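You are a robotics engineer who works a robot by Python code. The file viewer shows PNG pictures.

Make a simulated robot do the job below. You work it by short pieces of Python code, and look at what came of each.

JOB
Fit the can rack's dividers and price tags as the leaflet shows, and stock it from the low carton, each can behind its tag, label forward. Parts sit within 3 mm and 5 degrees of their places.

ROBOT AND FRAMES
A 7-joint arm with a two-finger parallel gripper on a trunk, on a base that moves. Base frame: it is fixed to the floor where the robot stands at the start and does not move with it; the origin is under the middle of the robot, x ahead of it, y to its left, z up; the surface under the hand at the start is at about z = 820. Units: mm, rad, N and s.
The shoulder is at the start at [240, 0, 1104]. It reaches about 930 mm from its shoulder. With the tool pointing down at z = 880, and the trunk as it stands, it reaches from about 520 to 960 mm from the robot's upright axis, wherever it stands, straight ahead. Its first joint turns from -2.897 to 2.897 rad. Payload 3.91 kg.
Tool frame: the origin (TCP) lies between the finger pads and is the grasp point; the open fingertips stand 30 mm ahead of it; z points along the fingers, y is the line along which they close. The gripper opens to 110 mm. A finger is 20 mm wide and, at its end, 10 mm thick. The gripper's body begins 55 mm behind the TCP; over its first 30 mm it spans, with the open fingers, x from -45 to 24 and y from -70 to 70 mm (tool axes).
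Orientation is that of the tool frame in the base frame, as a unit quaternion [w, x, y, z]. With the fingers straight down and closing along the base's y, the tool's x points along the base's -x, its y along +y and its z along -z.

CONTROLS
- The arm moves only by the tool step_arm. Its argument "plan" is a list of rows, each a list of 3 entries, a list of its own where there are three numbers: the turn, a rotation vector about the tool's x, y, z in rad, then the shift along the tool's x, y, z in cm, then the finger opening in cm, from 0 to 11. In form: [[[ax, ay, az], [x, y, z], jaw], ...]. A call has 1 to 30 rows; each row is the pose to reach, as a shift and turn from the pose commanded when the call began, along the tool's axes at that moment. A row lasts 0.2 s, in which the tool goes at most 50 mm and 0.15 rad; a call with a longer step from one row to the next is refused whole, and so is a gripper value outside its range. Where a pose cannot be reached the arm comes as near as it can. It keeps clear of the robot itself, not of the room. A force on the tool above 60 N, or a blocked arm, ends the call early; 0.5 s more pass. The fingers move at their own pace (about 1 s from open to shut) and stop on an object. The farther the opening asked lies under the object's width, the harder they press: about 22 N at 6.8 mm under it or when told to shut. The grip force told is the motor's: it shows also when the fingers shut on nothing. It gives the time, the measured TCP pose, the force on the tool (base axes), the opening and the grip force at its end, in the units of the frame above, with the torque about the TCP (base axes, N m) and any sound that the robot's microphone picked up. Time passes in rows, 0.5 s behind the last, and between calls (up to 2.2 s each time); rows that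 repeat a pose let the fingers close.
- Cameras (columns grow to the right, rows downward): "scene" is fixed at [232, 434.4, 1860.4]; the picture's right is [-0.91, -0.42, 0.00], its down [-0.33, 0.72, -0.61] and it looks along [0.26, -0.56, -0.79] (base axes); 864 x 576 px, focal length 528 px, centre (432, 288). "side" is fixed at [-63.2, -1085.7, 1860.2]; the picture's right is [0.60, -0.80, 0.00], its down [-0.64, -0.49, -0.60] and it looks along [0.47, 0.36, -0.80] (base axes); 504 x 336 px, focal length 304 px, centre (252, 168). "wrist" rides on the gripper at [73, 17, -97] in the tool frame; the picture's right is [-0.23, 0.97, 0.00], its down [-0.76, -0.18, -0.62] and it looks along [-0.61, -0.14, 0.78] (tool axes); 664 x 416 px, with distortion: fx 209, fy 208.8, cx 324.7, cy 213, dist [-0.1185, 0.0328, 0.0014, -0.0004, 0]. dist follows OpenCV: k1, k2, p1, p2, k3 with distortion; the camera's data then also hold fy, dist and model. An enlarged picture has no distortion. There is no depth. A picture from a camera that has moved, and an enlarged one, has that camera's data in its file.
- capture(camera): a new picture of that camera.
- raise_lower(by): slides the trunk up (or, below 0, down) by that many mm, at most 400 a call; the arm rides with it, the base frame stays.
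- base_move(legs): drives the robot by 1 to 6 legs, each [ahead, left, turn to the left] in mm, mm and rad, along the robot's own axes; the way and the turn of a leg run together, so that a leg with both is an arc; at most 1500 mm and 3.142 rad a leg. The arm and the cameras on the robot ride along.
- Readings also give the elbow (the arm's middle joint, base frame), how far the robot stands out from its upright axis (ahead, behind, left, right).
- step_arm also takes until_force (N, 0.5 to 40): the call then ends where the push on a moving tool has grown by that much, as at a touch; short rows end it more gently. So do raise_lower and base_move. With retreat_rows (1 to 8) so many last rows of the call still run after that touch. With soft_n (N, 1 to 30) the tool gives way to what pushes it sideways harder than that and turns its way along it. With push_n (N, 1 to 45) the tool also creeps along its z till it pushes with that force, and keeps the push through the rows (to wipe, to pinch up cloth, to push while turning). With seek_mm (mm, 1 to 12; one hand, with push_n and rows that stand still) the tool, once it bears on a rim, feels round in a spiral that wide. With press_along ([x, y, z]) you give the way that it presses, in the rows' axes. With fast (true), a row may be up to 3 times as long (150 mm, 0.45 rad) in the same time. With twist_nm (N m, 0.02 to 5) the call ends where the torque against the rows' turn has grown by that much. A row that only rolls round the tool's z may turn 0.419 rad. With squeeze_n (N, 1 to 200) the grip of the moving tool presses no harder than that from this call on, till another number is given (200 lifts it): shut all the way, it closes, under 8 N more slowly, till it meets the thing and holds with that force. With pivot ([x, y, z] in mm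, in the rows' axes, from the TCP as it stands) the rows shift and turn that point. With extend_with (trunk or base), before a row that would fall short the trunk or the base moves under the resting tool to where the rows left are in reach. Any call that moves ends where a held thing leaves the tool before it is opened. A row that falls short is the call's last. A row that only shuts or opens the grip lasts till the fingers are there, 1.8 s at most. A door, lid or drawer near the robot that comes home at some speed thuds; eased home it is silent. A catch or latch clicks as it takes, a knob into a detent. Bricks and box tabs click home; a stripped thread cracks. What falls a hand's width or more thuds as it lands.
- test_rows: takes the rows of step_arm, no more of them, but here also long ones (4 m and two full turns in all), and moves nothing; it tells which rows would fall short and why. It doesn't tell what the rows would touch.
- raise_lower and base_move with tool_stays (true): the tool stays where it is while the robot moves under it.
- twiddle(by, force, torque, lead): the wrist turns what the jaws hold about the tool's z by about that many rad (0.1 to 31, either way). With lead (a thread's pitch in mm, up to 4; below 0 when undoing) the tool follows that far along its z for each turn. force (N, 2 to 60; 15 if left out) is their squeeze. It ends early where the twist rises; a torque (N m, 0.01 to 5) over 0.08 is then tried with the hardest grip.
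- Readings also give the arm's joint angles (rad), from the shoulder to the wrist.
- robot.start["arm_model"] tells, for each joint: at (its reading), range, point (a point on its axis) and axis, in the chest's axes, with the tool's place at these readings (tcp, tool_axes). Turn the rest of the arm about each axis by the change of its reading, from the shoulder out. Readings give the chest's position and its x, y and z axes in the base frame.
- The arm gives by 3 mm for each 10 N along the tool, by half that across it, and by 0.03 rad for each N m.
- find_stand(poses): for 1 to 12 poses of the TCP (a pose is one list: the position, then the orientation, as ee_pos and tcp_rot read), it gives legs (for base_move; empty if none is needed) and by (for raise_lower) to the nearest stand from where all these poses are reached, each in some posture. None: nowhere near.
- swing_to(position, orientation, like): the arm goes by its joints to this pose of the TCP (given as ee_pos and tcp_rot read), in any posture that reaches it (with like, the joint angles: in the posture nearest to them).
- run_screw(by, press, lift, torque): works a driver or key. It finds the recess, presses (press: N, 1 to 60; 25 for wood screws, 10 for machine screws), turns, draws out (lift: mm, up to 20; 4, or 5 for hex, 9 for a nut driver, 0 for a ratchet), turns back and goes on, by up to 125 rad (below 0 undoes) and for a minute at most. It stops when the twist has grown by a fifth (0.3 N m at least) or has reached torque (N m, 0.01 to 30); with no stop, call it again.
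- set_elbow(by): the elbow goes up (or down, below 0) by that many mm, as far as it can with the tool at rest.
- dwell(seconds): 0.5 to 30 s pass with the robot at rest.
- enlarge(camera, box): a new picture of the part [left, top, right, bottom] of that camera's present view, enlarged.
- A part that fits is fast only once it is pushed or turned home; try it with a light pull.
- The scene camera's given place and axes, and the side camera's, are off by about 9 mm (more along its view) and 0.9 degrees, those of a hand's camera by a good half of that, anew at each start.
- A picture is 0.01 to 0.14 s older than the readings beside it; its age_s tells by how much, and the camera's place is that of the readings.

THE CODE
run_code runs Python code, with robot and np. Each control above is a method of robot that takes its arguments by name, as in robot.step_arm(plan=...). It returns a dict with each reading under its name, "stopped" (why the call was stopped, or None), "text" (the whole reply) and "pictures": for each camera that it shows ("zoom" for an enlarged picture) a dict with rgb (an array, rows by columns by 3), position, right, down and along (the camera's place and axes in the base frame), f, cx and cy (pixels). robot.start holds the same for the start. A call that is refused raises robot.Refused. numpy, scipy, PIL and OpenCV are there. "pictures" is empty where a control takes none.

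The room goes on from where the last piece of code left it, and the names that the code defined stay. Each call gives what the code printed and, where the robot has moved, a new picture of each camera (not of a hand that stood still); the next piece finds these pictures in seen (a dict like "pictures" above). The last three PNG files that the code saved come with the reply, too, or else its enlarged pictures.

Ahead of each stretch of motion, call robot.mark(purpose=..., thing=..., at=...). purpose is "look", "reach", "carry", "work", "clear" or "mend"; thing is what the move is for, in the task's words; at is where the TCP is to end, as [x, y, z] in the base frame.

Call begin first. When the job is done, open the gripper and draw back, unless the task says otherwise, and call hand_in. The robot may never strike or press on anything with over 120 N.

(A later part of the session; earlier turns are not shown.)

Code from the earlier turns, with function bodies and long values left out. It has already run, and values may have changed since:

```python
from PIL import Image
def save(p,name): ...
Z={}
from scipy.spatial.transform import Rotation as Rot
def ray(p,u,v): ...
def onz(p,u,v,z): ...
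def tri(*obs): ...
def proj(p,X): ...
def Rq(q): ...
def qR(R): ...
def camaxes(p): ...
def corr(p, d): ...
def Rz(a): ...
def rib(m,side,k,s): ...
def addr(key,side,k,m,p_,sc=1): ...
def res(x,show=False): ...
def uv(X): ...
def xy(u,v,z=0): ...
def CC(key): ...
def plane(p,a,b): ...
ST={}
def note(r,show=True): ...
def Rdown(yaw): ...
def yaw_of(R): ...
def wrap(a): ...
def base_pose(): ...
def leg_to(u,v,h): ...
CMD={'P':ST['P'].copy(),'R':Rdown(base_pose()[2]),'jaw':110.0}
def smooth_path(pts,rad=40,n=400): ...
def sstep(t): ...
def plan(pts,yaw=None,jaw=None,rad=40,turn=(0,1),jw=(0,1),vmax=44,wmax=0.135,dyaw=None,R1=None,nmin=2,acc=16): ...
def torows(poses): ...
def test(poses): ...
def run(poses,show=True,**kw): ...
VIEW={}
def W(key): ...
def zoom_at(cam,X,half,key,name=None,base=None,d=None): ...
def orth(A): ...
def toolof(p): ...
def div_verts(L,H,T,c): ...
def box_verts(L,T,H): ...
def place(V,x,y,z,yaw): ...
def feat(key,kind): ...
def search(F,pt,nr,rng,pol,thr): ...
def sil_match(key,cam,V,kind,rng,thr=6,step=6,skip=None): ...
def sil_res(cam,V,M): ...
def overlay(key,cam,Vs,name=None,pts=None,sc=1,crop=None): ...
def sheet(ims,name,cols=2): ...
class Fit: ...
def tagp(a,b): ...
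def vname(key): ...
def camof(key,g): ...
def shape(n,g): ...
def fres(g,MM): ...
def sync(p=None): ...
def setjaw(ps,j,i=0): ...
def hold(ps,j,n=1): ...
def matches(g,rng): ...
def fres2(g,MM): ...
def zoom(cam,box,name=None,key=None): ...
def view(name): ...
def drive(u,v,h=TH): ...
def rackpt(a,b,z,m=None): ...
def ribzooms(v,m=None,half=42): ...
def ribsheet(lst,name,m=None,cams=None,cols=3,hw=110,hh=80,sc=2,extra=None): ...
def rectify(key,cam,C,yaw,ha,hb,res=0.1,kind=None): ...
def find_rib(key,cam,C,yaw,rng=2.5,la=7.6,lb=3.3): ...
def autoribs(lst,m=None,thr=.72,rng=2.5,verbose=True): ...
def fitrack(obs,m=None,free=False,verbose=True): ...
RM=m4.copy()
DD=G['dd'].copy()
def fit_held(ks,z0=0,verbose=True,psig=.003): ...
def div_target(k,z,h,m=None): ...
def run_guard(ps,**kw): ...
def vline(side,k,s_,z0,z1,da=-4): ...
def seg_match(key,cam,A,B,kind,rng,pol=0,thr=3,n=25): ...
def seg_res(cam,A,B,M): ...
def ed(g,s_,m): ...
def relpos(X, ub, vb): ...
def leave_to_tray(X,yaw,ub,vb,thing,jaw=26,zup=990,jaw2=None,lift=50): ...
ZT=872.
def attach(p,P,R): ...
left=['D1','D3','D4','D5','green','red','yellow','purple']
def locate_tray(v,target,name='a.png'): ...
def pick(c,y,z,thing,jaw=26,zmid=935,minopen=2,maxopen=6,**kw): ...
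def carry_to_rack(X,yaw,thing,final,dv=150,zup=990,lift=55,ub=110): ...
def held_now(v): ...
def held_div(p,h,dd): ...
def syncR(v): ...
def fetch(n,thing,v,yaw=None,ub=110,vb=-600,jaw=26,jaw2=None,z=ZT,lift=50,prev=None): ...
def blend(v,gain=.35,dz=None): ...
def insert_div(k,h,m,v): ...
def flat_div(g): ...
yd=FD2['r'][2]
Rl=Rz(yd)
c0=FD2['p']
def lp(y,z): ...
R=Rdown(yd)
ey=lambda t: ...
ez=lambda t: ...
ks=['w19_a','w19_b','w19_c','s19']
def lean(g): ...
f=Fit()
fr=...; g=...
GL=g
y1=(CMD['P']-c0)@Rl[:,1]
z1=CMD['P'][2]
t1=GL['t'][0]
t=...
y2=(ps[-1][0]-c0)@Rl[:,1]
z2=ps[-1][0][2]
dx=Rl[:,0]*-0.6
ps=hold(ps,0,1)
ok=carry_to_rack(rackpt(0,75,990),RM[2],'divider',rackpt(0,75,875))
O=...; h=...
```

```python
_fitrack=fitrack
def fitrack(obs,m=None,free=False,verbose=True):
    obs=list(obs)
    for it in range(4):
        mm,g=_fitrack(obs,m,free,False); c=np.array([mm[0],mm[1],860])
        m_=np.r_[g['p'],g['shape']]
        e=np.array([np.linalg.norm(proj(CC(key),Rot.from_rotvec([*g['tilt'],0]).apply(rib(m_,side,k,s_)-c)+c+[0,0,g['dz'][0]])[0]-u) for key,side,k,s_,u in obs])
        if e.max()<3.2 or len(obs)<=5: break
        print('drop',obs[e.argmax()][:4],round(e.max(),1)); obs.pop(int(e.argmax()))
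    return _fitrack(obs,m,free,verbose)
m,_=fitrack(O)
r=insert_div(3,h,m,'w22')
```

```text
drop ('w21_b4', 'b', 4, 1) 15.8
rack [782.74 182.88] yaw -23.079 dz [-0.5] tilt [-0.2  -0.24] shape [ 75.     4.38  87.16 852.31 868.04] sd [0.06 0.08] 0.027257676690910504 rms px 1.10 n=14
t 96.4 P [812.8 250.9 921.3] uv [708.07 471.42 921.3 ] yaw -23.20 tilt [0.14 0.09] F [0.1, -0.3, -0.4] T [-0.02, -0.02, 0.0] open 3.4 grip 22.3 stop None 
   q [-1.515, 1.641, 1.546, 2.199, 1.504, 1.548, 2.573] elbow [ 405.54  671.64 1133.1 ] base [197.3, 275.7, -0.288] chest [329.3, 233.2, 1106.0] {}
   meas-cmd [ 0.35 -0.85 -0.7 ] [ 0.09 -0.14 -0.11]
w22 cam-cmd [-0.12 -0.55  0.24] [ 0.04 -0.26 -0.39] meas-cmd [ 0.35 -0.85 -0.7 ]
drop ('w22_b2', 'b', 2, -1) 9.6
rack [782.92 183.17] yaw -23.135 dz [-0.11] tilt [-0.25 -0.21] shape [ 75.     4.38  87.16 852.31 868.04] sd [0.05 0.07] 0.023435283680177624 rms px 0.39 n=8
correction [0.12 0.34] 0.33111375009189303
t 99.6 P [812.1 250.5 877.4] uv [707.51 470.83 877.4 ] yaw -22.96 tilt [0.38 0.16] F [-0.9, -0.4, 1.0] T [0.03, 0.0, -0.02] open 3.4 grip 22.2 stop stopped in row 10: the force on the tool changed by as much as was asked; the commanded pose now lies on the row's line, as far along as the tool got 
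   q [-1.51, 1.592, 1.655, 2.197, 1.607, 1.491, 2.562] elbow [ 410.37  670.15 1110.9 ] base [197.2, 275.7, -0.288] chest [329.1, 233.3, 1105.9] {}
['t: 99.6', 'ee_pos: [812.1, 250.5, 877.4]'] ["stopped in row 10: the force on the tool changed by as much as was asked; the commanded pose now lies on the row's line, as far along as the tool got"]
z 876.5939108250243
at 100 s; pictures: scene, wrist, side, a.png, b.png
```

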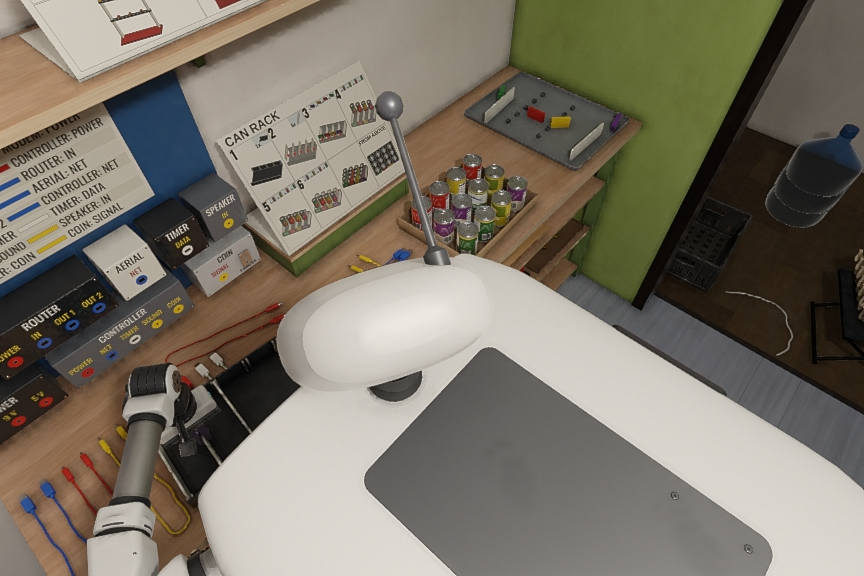

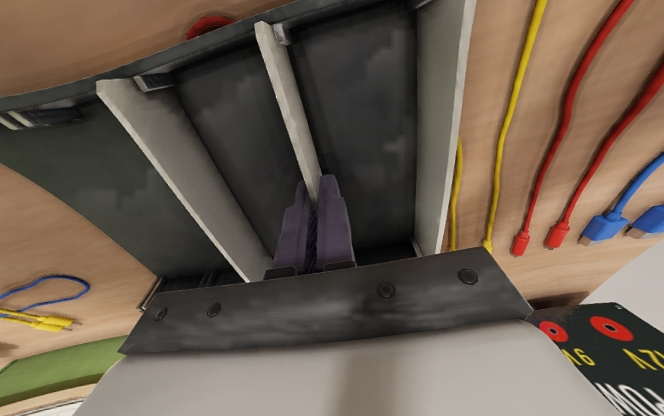

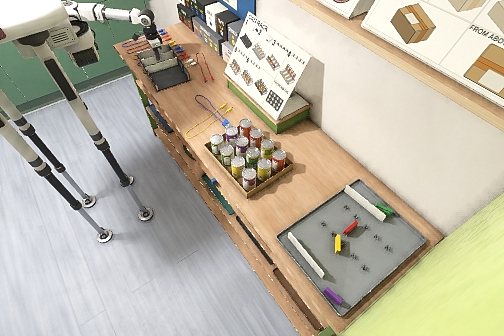

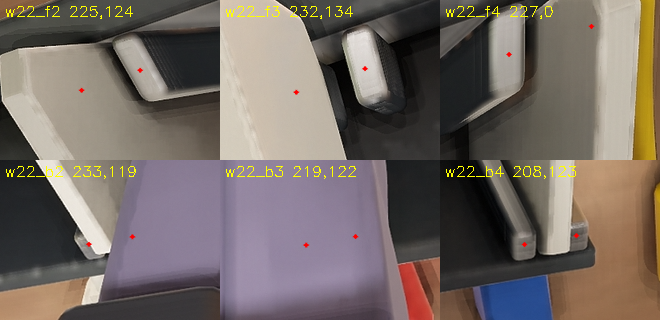

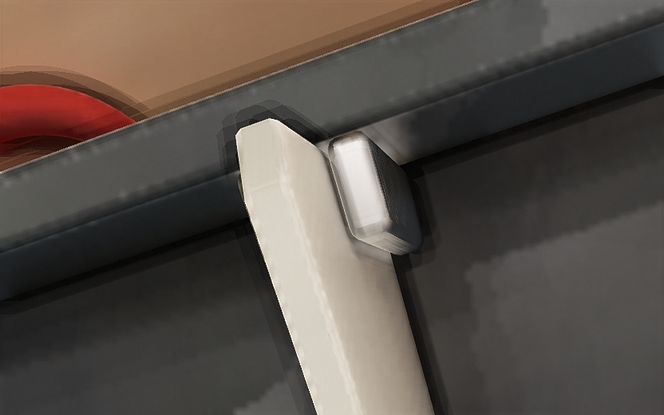

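```python
view('w23'); blend('w23',.6,dz=875.8-CMD['P'][2])
c,y=fetch('D5','divider','w24',jaw=26,jaw2=36)
```

```text
w23 cam-cmd [ 0.71 -0.46 -0.81] [ 0.03 -0.29 -0.17] meas-cmd [-0.59 -1.51  0.81]
every row is in reach
t 104.1 P [ 611.5 -121.2  989.9] uv [620.74  57.47 989.9 ] yaw 72.59 tilt [0.07 0.48] F [-0.2, -0.4, 0.2] T [-0.02, 0.01, 0.0] open 36.2 grip 0.0 stop None 
   q [-0.393, 1.909, 1.473, 2.215, 1.239, 1.452, -0.234] elbow [ 674.36  414.81 1228.1 ] base [197.3, 275.7, -0.288] chest [329.2, 233.3, 1105.9] {}
   meas-cmd [ 0.62 -1.25 -0.1 ] [ 0.31 -0.11  0.24]
t 111.4 P [  347.  -1000.9   990.4] uv [ 616.98 -861.13  990.4 ] yaw 72.34 tilt [0.07 0.48] F [-0.7, -0.9, 0.6] T [-0.02, -0.01, 0.02] open 36.2 grip 0.0 stop None 
   q [-0.393, 1.908, 1.473, 2.215, 1.241, 1.452, -0.232] elbow [ 675.26 -505.43 1227.2 ] base [-67.1, -604.5, -0.296] chest [65.6, -647.3, 1106.5] {}
base at [ 106.44 -601.11    0.  ] -16.869365103038827 spread [-1.04 -1.13  0.  ] [ 0.85  1.4  -0.71] [ 0.19 -0.28  0.4 ]
w24 cam-cmd [ 0.85  1.4  -0.71] [ 0.17 -0.18 -0.08] meas-cmd [ 0.19 -0.28  0.4 ]
tray [-0.03  2.37  0.73] -0.24518308647561807 own [ 0.22 -0.03] 0.04121589070023059 n 367 med 0.10
[ 352.32 -996.67] 72.27177803982472
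at 111 s; pictures: scene, wrist, side, a.png
```

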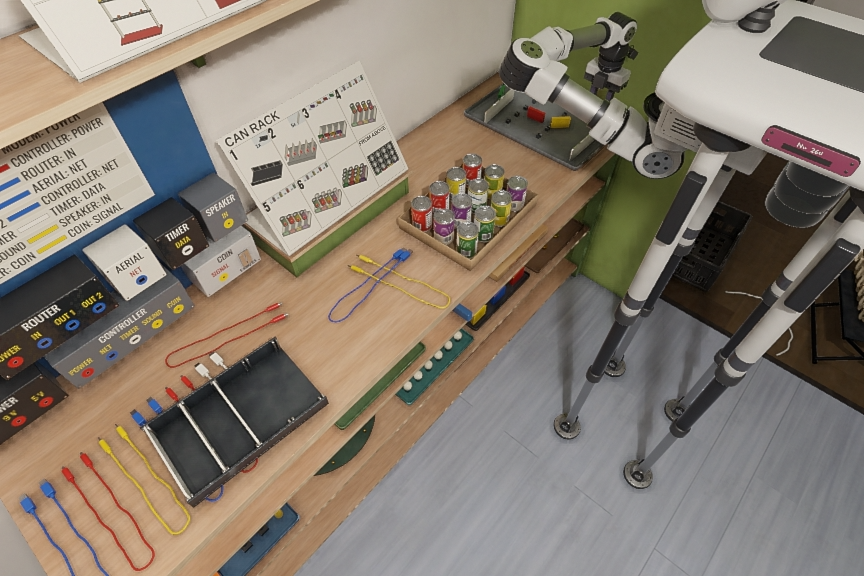

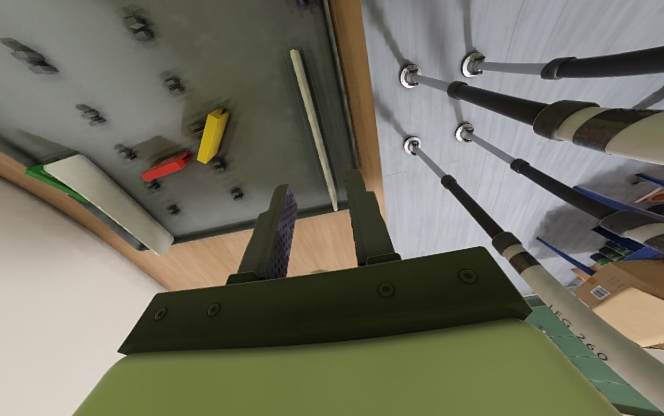

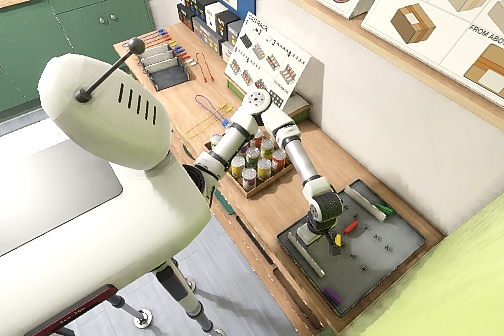

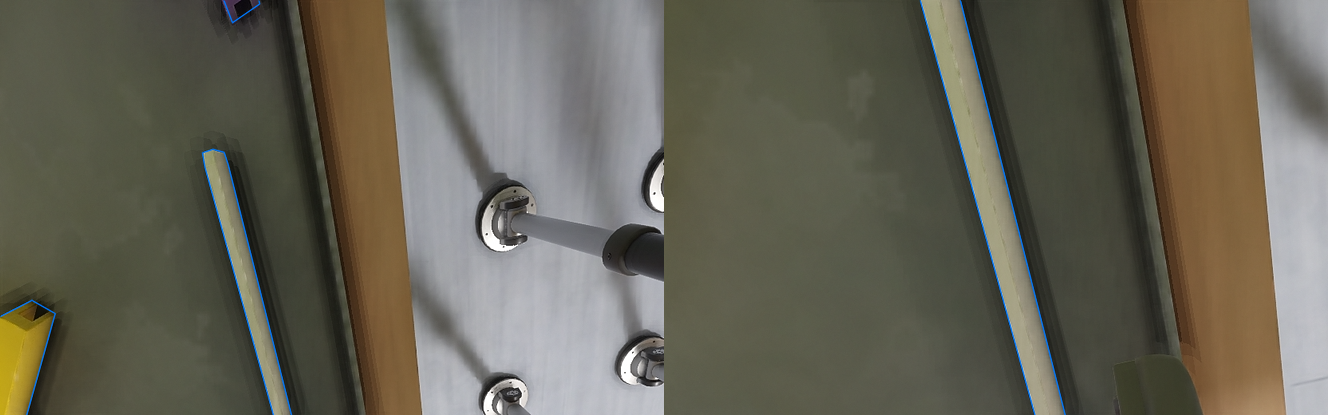

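```python
blend('w24',.5)
def pick(c,y,z,thing,jaw=36,zmid=950,minopen=2,maxopen=6,vmax=30,**kw):
    tgt=np.array([c[0],c[1],z]); robot.mark(purpose='reach',thing=thing,at=tgt.tolist())
    via=[c[0],c[1],min(zmid,CMD['P'][2]-5)]
    L=np.linalg.norm(CMD['P']-via); tf=L/(L+via[2]-z)
    ps=setjaw(plan([via,tgt],R1=Rdown(y),turn=(0,max(tf,.3)),rad=20,vmax=vmax),jaw)
    ps=hold(hold(ps,jaw,1),0,1); r=run(ps,**kw)
    return (not r['stopped']) and minopen<r['opening']<maxopen and r['gripper_force']>5
ok=pick(c,y,ZT,'divider'); print(ok)
if ok:
    left.remove('D5'); h=held_now('w25')
    ok=carry_to_rack(rackpt(0,-75,990),RM[2],'divider',rackpt(0,-75,875),lift=65)
if ok:
    view('w26'); blend('w26'); h=held_now('w26'); L=ribzooms('w26',half=55); O=autoribs(L,verbose=False,rng=3.5); m,_=fitrack(O); ribsheet(L,'a.png',m,cols=5,sc=1)
```

```text
t 113.9 P [ 353.2 -995.6  870.3] uv [ 621.42 -854.29  870.3 ] yaw 72.34 tilt [0.07 0.48] F [0.0, 0.2, -0.6] T [0.02, -0.01, 0.04] open 3.3 grip 22.0 stop None 
   q [-0.349, 1.777, 1.765, 2.248, 1.525, 1.299, -0.286] elbow [ 692.18 -515.02 1173.5 ] base [-67.1, -604.2, -0.296] chest [67.8, -646.4, 1106.7] {}
   meas-cmd [ 0.88  1.07 -1.7 ] [ 0.48 -0.07  0.07]
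True
held [ 1.42 -0.1  -0.95] [-0.15 -0.2  -0.22] sd [0.13 0.15 0.59] n 139 med 0.08794473466299735
every row is in reach
t 118.0 P [ 530.7 -629.4  991.6] uv [ 687.6  -452.75  991.6 ] yaw -23.18 tilt [-0.16  0.38] F [0.2, 0.1, -0.2] T [0.0, 0.02, -0.01] open 3.3 grip 22.4 stop None 
   q [-1.531, 1.625, 1.335, 2.227, 1.384, 1.728, 2.536] elbow [ 399.69 -246.22 1131.9 ] base [-67.1, -604.2, -0.296] chest [67.9, -646.5, 1106.8] {}
   meas-cmd [-1.4   1.05  1.6 ] [0.38 0.15 0.32]
t 124.3 P [754.  111.  989.7] uv [691.42 320.58 989.7 ] yaw -23.18 tilt [-0.18  0.27] F [0.3, -0.1, -0.1] T [-0.02, -0.01, -0.01] open 3.3 grip 22.2 stop None 
   q [-1.531, 1.625, 1.335, 2.225, 1.384, 1.728, 2.536] elbow [ 401.56  527.37 1134.4 ] base [158.1, 132.4, -0.296] chest [290.2, 94.0, 1106.2] {}
base at [111.25 173.45   0.  ] -16.869365103038827 spread [ 0.16 -0.62  0.  ] [0.08 0.3  0.48] [-0.24  0.33 -0.3 ]
w26 cam-cmd [0.08 0.3  0.48] [ 0.17 -0.01  0.17] meas-cmd [-0.24  0.33 -0.3 ]
held [ 1.4  -0.1  -0.75] [-0.07 -0.21 -0.11] sd [0.13 0.15 0.59] n 140 med 0.10770501494361896
drop ('w26_b3', 'b', 3, 1) 8.3
drop ('w26_b4', 'b', 4, 1) 5.1
rack [783.49 181.73] yaw -23.121 dz [-0.46] tilt [-0.08 -0.14] shape [ 75.     4.38  87.16 852.31 868.04] sd [0.09 0.08] 0.03137228306807166 rms px 0.74 n=9
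at 124 s; pictures: scene, wrist, side, a.png
```

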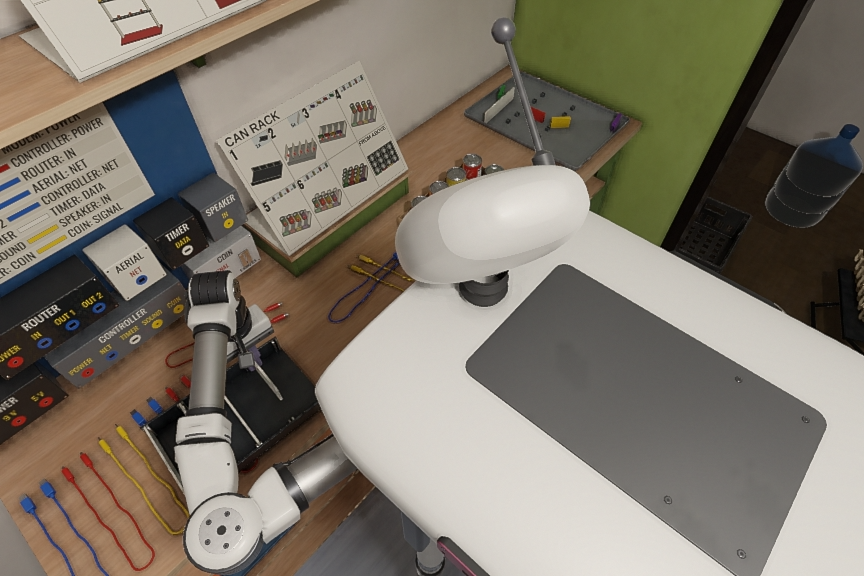

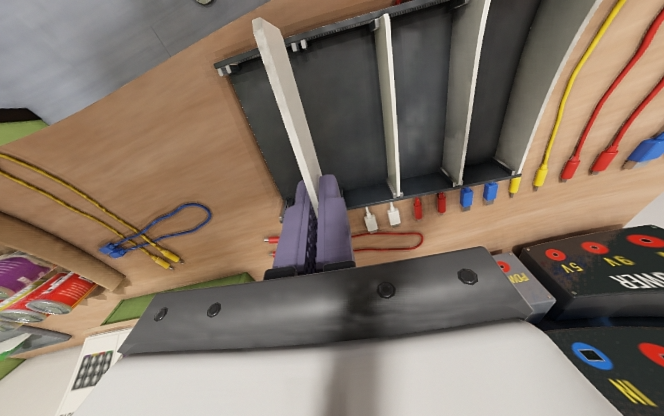

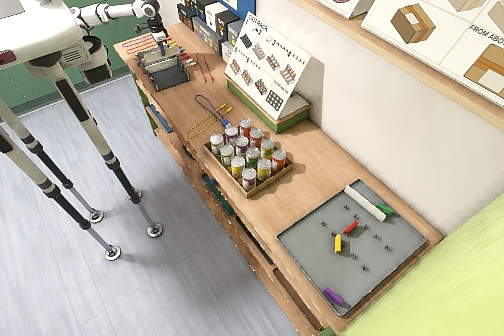

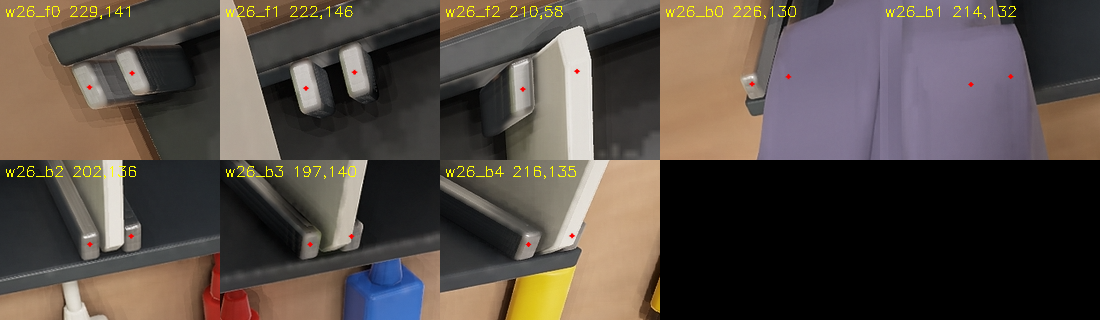

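```python
def insert_div(k,h,m,v):
    RM[:3]=m[:3]
    P,R=div_target(k,922,h)
    r=run(plan([P+[0,0,25],P],R1=R,turn=(0,.6),rad=15,vmax=35)); view(v); Ra=VIEW[v]['Rc']
    L=ribzooms(v,half=55); O=autoribs(L,verbose=False); m,g_=fitrack(O); ribsheet([l for l in L if abs(l[2]-k)<=1],'a.png',m,cols=3,sc=1)
    P2,R2=div_target(k,869,h,m); P2[:2]-=Ra[:2,2]*40
    d=Rz(-m[2])@(P2-P); dy=wrap(yaw_of(R2)-yaw_of(Ra)); print('correction',d[:2],np.degrees(dy))
    if len(O)<5 or np.abs(d[:2]).max()>2 or abs(dy)>.02: print('check first'); return None
    RM[:3]=m[:3]; blend(v,.5,dz=0); R2=Rz(dy)@CMD['R']
    ps=[(P2+[0,0,z-869],R2,0) for z in(920,915,908,900,892,884,878,874,871,869)]
    robot.mark(purpose='work',thing='divider',at=(P2+[0,0,6]).tolist())
    r=run_guard(ps,until_force=12); print('z',CMD['P'][2]); zoom('wrist',[215,0,335,75],'b.png'); return r
r=insert_div(1,h,m,'w27')
```

```text
t 125.4 P [754.6 111.8 921. ] uv [691.77 321.51 921.  ] yaw -23.18 tilt [-0.16  0.38] F [0.7, -0.5, 0.2] T [-0.01, -0.01, 0.03] open 3.3 grip 21.7 stop None 
   q [-1.55, 1.546, 1.497, 2.257, 1.546, 1.649, 2.545] elbow [ 394.06  528.38 1100.4 ] base [158.0, 132.3, -0.296] chest [290.0, 93.5, 1106.2] {}
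   meas-cmd [-0.77 -0.5  -1.  ] [0.38 0.16 0.05]
w27 cam-cmd [-0.86  0.1   0.5 ] [ 0.21  0.14 -0.05] meas-cmd [-0.77 -0.5  -1.  ]
drop ('w27_b3', 'b', 3, 1) 5.1
rack [784.05 181.64] yaw -23.040 dz [-0.5] tilt [-0.16 -0.12] shape [ 75.     4.38  87.16 852.31 868.04] sd [0.07 0.06] 0.022925974122615395 rms px 0.68 n=8
correction [0.8  0.04] 0.12645165595813632
t 127.3 P [755.1 113.3 901.8] uv [691.83 323.09 901.8 ] yaw -22.73 tilt [0.27 0.18] F [1.3, -0.2, -0.3] T [0.01, 0.01, -0.02] open 3.3 grip 22.2 stop stopped in row 5: the force on the tool changed by as much as was asked; the commanded pose now lies on the row's line, as far along as the tool got 
   q [-1.553, 1.524, 1.548, 2.26, 1.599, 1.618, 2.539] elbow [ 393.22  528.75 1090.3 ] base [158.2, 132.2, -0.296] chest [290.2, 92.7, 1105.5] {}
['t: 127.3', 'ee_pos: [755.1, 113.3, 901.8]'] ["stopped in row 5: the force on the tool changed by as much as was asked; the commanded pose now lies on the row's line, as far along as the tool got"]
z 901.9987744330632
at 127 s; pictures: scene, wrist, side, a.png, b.png
```

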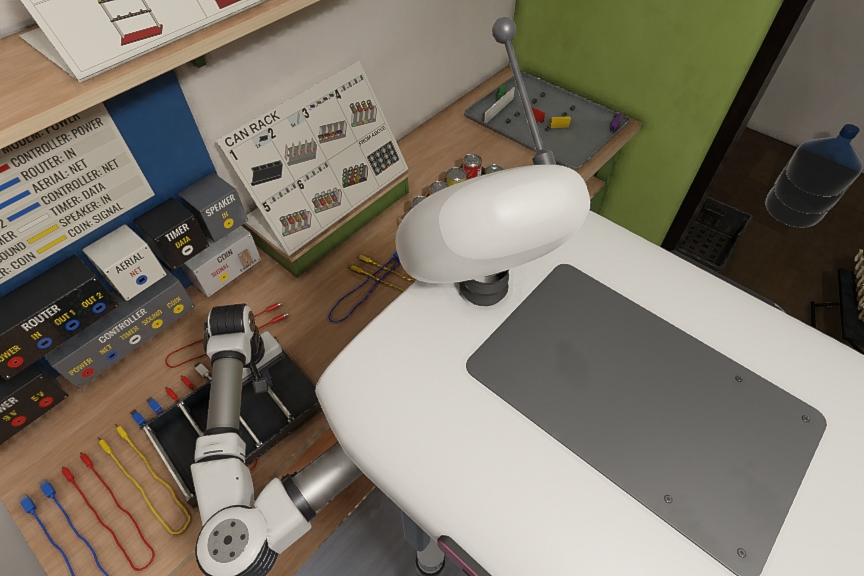

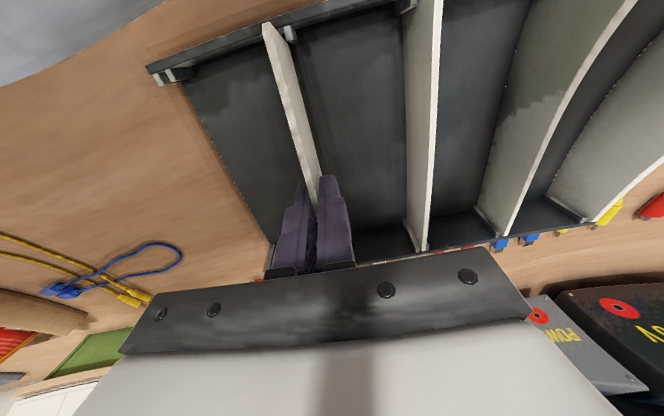

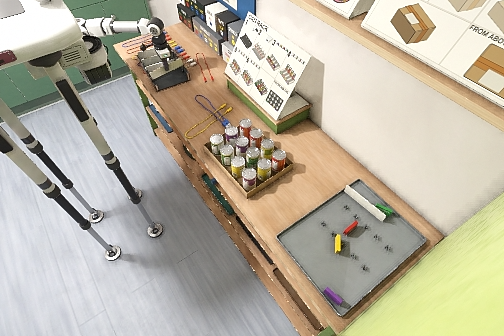

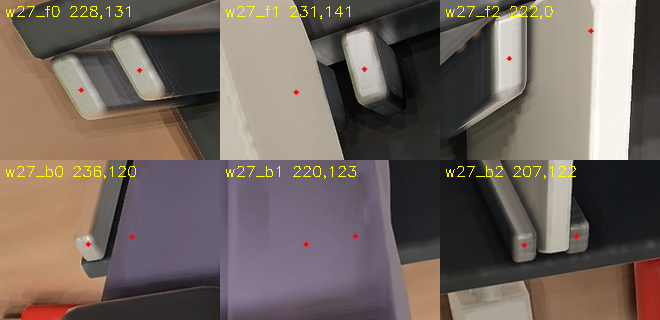

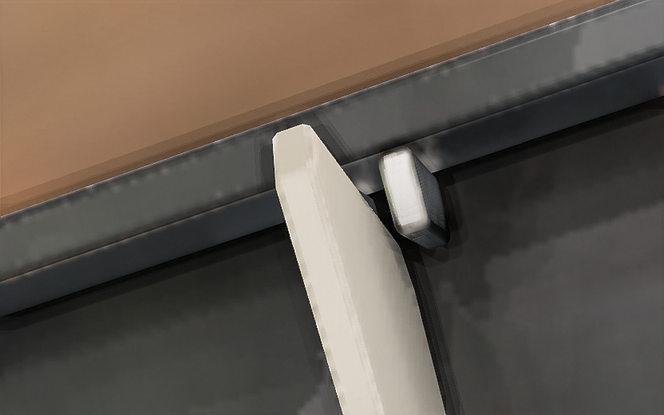

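```python
print(ST['r']['text'])
view('w28'); zoom('wrist',[215,0,335,75],None,'w28_a'); zoom('wrist',[245,75,365,150],None,'w28_b'); zoom('wrist',[260,140,380,215],None,'w28_c')
p=zoom('side',[135,42,205,89],None,'s28'); Image.fromarray(p['rgb']).resize((1008,672),Image.BICUBIC).save('b.png')
zoom('scene',[215,335,323,435],'c.png','c28')
def fit_held2(ks,h0,sg=(4,.2,4,.004,.1,.004),rngs=(4,2.5,1,.6)):
    f=Fit(); f.add('h',h0,sg); g=f.get()
    for rng in rngs:
        MM={k:sil_match(k,CC(k),held_div(Z[k],g['h'],DD),'white',rng*9,thr=3,step=5) for k in ks}
        fr=lambda g:np.concatenate([sil_res(CC(k),held_div(Z[k],g['h'],DD),M)/1.5 for k,M in MM.items()])
        g=f.solve(fr,'cauchy',25)
    print('held',g['h'][:3],np.degrees(g['h'][3:]),'sd',f.sd['h'],'n',len(fr(g)),'med',np.median(np.abs(fr(g)))*1.5); return g['h']
for a in(-.15,.15):
    h2=fit_held2(['w28_a','w28_b'],[1.4-17*np.sin(a),0,0,0,a,0])
h2=fit_held2(['w28_a','w28_b'],[1.4+17*np.sin(.15),0,0,0,-.15,0])
sheet([overlay(k,CC(k),[held_div(Z['w28_a'],h2,DD)]) for k in('w28_a','w28_b','w28_c','s28')],'a.png')
print((held_div(Z['w28_a'],h2,DD)-rackpt(0,-75,0))@Rz(RM[2]))
```

```text
t: 127.3
ee_pos: [755.1, 113.3, 901.8]
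tcp_rot: [0.002, 0.197, 0.98, 0.002]
force: [1.3, -0.2, -0.3]
wrist_torque: [0.01, 0.01, -0.02]
opening: 3.3
gripper_force: 22.2
joint angles: [-1.553, 1.524, 1.548, 2.26, 1.599, 1.618, 2.539]
elbow: [527.2, 395.3, 1090.3]
joints allow a turn about the tool's z of: [0.349, -5.585]
trunk travel left (down, up): [-621.0, 61.0]
robot x, y, heading: [158.2, 132.2, -0.296]
stands out: [629.0, 340.0, 427.0, 340.0]
chest position: [290.2, 92.7, 1105.5]
chest axes: [[0.9569, -0.2904, 0.0001], [0.2904, 0.9569, 0.0], [-0.0001, 0.0001, 1.0]]
stopped in row 5: the force on the tool changed by as much as was asked; the commanded pose now lies on the row's line, as far along as the tool got
w28 cam-cmd [-0.66 -0.09  0.2 ] [-0.04 -0.21  0.21] meas-cmd [-1.02  1.28 -0.2 ]
held [ 4.89 -0.05 -1.68] [ -0.13 -10.65  -0.09] sd [0.3  0.17 0.85 0.   0.01 0.  ] n 133 med 0.15446630154693253
held [ 4.78 -0.03 -1.63] [ -0.12 -10.48  -0.08] sd [0.29 0.17 0.84 0.   0.01 0.  ] n 133 med 0.1786152383969295
held [ 4.89 -0.05 -1.68] [ -0.13 -10.65  -0.09] sd [0.3  0.17 0.85 0.   0.01 0.  ] n 133 med 0.15446630154693253
[[-83.86  -2.   843.  ]
 [-79.45  -1.97 840.  ]
 [ 90.82  -1.43 872.33]
 [ 93.82  -1.44 876.74]
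 [ 86.96  -1.62 912.9 ]
 [ 82.55  -1.65 915.9 ]
 [-87.72  -2.18 883.57]
 [-90.73  -2.18 879.15]
 [-83.88   1.74 843.02]
 [-79.47   1.77 840.01]
 [ 90.8    2.3  872.35]
 [ 93.81   2.3  876.76]
 [ 86.94   2.12 912.91]
 [ 82.53   2.09 915.92]
 [-87.74   1.55 883.58]
 [-90.74   1.56 879.17]]
at 127 s; pictures: b.png, c.png, a.png
```

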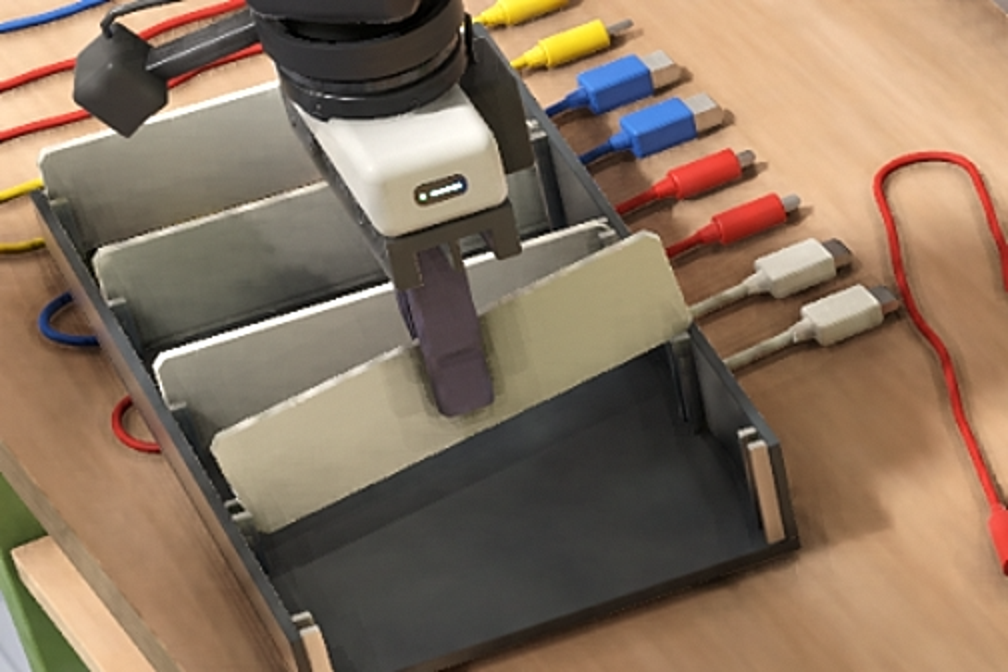

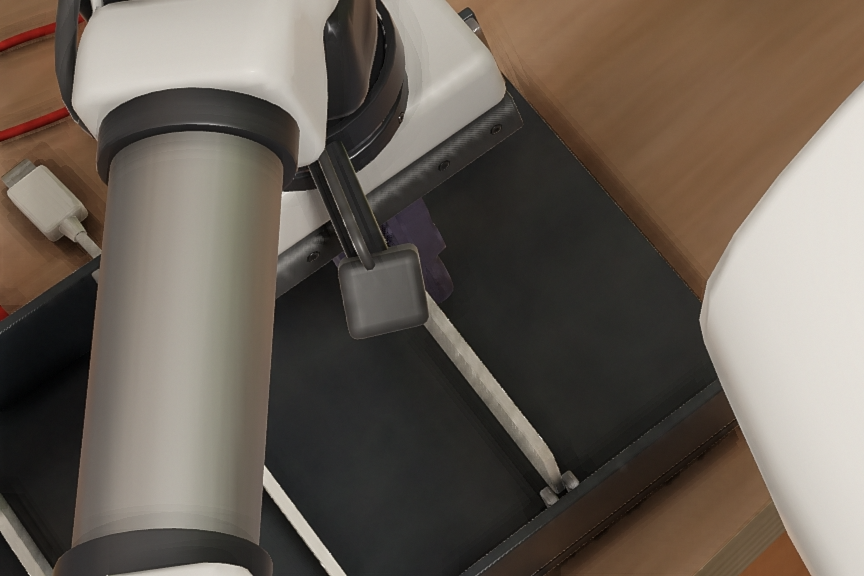

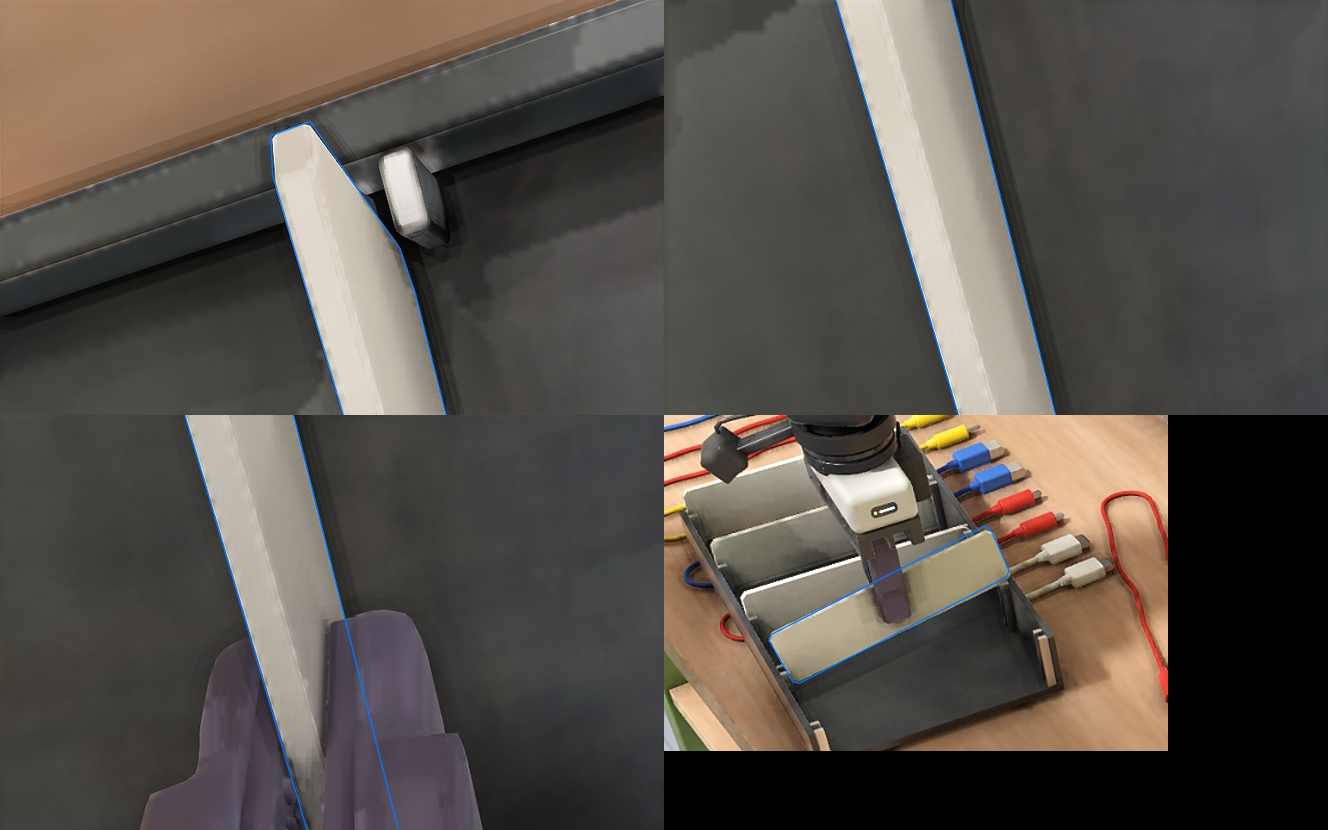

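```python
def fit_held3(v,skey,h0):
    f=Fit(); f.add('h',h0,(4,.2,4,.004,.1,.004)); f.add('o',[0,0],2.0); g=f.get(); ks=[v+'_a',v+'_b',skey]
    def cam(k,g):
        c=CC(k)
        if k==skey: c['cx']+=g['o'][0]; c['cy']+=g['o'][1]
        return c
    V=lambda g:held_div(Z[ks[0]],g['h'],DD)
    for rng in(1.5,1,.6):
        MM={k:sil_match(k,cam(k,g),V(g),'white',rng*9 if k!=skey else 2.5,thr=3 if k!=skey else 10,step=5 if k!=skey else 2) for k in ks}
        fr=lambda g:np.concatenate([sil_res(cam(k,g),V(g),M)/(1.5 if k!=skey else .5) for k,M in MM.items()])
        g=f.solve(fr,'cauchy',25)
    print('held',g['h'][:3],np.degrees(g['h'][3:]),'sd',f.sd['h'][:3],np.degrees(f.sd['h'][4]),'o',g['o']); return g['h']
h3=fit_held3('w28','s28',h2)
def div_tool(a,k,z,h,m):
    Rt=Rdown(m[2])@Rot.from_rotvec(h[3:]).as_matrix().T
    return rackpt(a,(k-2)*m[3],z,m)-Rt@h[:3],Rt
P,R=div_tool(-2.0,1,924,h3,RM)
print(P-CMD['P'])
robot.mark(purpose='mend',thing='divider',at=P.tolist())
ps=plan([CMD['P']+[0,0,3],P],R1=R,turn=(.12,1),rad=2,vmax=8,wmax=.05)
r=run_guard(ps); view('w29'); Ra=VIEW['w29']['Rc']
zoom('wrist',[215,0,335,75],'b.png','w29_a'); zoom('wrist',[245,75,365,150],None,'w29_b'); zoom('side',[135,42,205,89],None,'s29')
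h3=fit_held3('w29','s29',h3)
L=ribzooms('w29',half=55); O=autoribs(L,verbose=False); m,g_=fitrack(O); ribsheet(L,'a.png',m,cols=4,sc=1)
print((held_div(Z['w29_a'],h3,DD)-rackpt(0,-75,0,m))@Rz(m[2]))
```

```text
held [ 3.95  0.03 -1.58] [ 0.02 -9.24  0.11] sd [0.1  0.12 0.55] 0.06374302212032856 o [0.14 0.75]
[ 0.07 -0.06 19.81]
t 129.0 P [755.9 112.2 921.7] uv [692.91 322.27 921.7 ] yaw -22.81 tilt [-8.4   3.44] F [-1.1, 0.2, -0.9] T [0.0, -0.02, 0.0] open 3.3 grip 22.3 stop None 
   q [-1.461, 1.595, 1.543, 2.159, 1.445, 1.714, 2.539] elbow [ 431.92  524.16 1121.3 ] base [158.0, 132.3, -0.296] chest [290.2, 93.7, 1108.4] {}
 []
w29 cam-cmd [ 0.88 -0.1  -0.54] [-0.11 -0.06  0.15] meas-cmd [-0.29  0.25 -0.1 ]
held [ 3.85  0.05 -1.6 ] [ 0.06 -9.11  0.06] sd [0.12 0.14 0.64] 0.0758448664516099 o [1.55 0.1 ]
rack [783.15 182.65] yaw -22.935 dz [0.04] tilt [-0.07 -0.11] shape [ 75.     4.38  87.16 852.31 868.04] sd [0.08 0.07] 0.02415633329948058 rms px 0.64 n=7
[[-91.27  -2.68 879.48]
 [-87.5   -2.68 875.7 ]
 [ 85.81  -2.4  875.6 ]
 [ 89.59  -2.39 879.37]
 [ 89.61  -2.31 916.17]
 [ 85.84  -2.31 919.95]
 [-87.48  -2.6  920.05]
 [-91.25  -2.61 916.28]
 [-91.28   1.05 879.47]
 [-87.51   1.05 875.69]
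 [ 85.81   1.34 875.59]
 [ 89.58   1.35 879.37]
 [ 89.6    1.42 916.17]
 [ 85.83   1.43 919.94]
 [-87.48   1.14 920.04]
 [-91.26   1.13 916.27]]
at 129 s; pictures: scene, wrist, side, b.png, a.png
```

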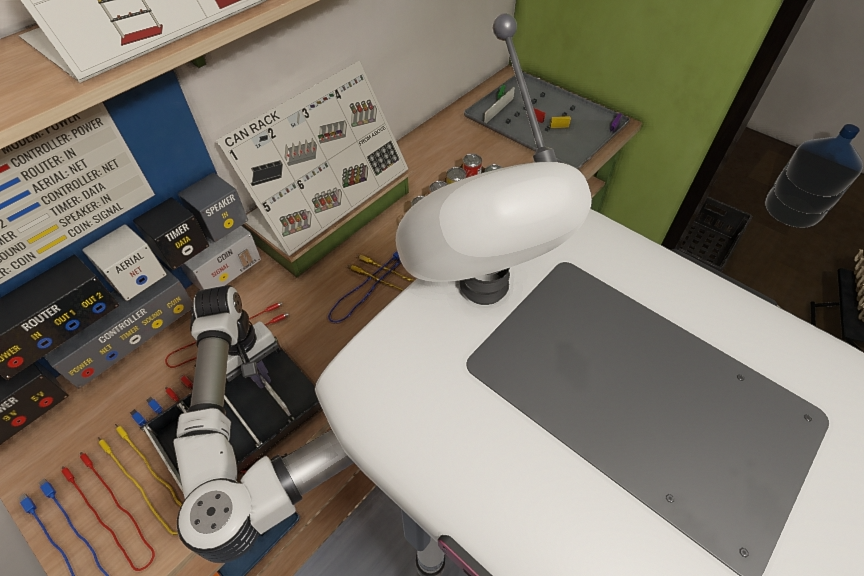

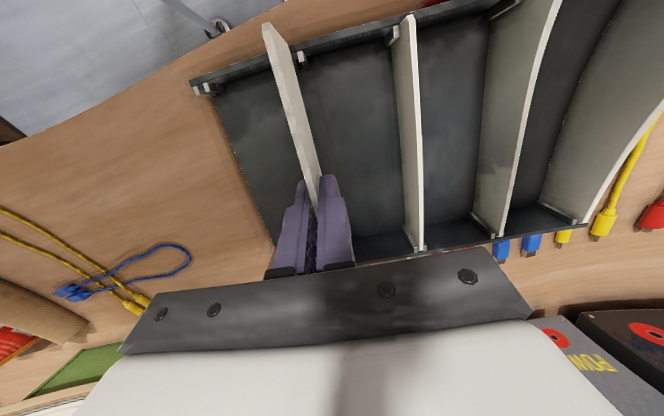

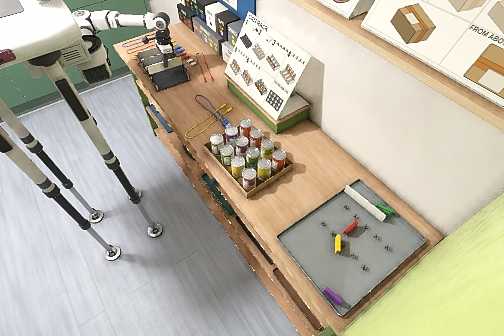

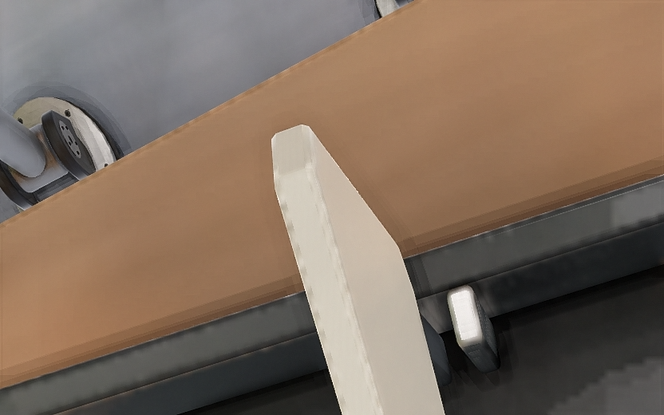

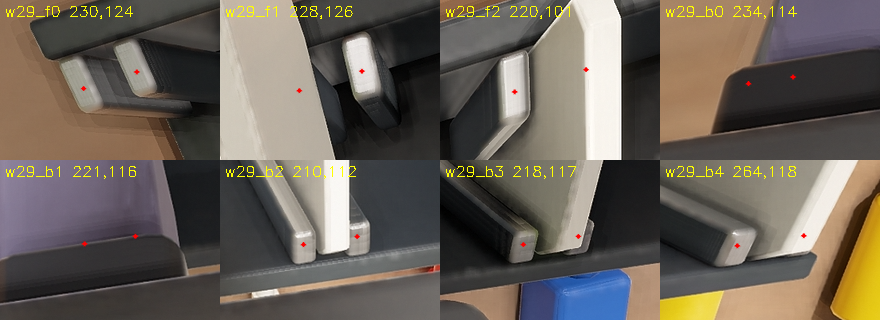

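```python
RM[:3]=m[:3]
def rel_target(a,k,z,h,m,Ra):
    # shift and turn that bring the held divider from where it is seen to its aim
    P,R=div_tool(a,k,z,h,m); dR=R@Ra.T; print('turn',np.degrees(Rot.from_matrix(dR).as_rotvec()),'shift',Rz(-m[2])@(P-CMD['P'])); return P,dR@CMD['R']
P,R=rel_target(-2.2,1,908,h3,m,Ra)
robot.mark(purpose='work',thing='divider',at=(P-[0,0,33]).tolist())
r=run_guard([(P+[0,0,d],R,0) for d in(14,11,7,3,0)],until_force=3); view('w30'); Ra=VIEW['w30']['Rc']
zoom('wrist',[215,0,335,75],'b.png','w30_a'); zoom('wrist',[245,75,365,150],None,'w30_b'); p=zoom('side',[135,42,205,89],None,'s30')
h3=fit_held3('w30','s30',h3)
L=ribzooms('w30',half=55); O=autoribs(L,verbose=False); m,g_=fitrack(O); ribsheet(L,'a.png',m,cols=4,sc=1)
print((held_div(Z['w30_a'],h3,DD)-rackpt(0,-75,0,m))@Rz(m[2]))
Image.fromarray(p['rgb']).resize((1008,672),Image.BICUBIC).save('c.png')
```

```text
turn [ 0.09 -0.07 -0.09] shift [ -1.38   0.57 -16.  ]
t 130.4 P [755.2 112.6 906. ] uv [692.12 322.45 906.  ] yaw -22.68 tilt [-8.38  3.55] F [0.7, 0.4, 0.1] T [0.02, 0.0, 0.0] open 3.3 grip 22.1 stop None 
   q [-1.468, 1.578, 1.578, 2.164, 1.48, 1.695, 2.543] elbow [ 428.05  523.84 1112.3 ] base [158.0, 132.3, -0.296] chest [290.3, 93.6, 1108.3] {}
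 []
w30 cam-cmd [0.61 0.32 0.51] [-0.2   0.07  0.21] meas-cmd [ 0.06 -0.42  0.19]
held [ 3.8   0.13 -1.96] [ 0.12 -9.12  0.03] sd [0.1  0.13 0.56] 0.062110604550320005 o [ 0.36 -0.14]
drop ('w30_b3', 'b', 3, 1) 4.6
rack [783.39 182.13] yaw -22.999 dz [-0.34] tilt [-0.07 -0.06] shape [ 75.     4.38  87.16 852.31 868.04] sd [0.08 0.07] 0.024123066223614598 rms px 0.88 n=6
[[-92.92  -1.79 863.88]
 [-89.15  -1.8  860.1 ]
 [ 84.17  -1.34 859.9 ]
 [ 87.95  -1.31 863.67]
 [ 87.99  -1.19 900.47]
 [ 84.22  -1.19 904.25]
 [-89.09  -1.65 904.45]
 [-92.87  -1.67 900.68]
 [-92.93   1.94 863.87]
 [-89.16   1.94 860.09]
 [ 84.16   2.4  859.89]
 [ 87.94   2.42 863.66]
 [ 87.98   2.55 900.46]
 [ 84.21   2.55 904.24]
 [-89.1    2.09 904.44]
 [-92.88   2.07 900.67]]
at 130 s; pictures: scene, wrist, side, b.png, a.png, c.png
```

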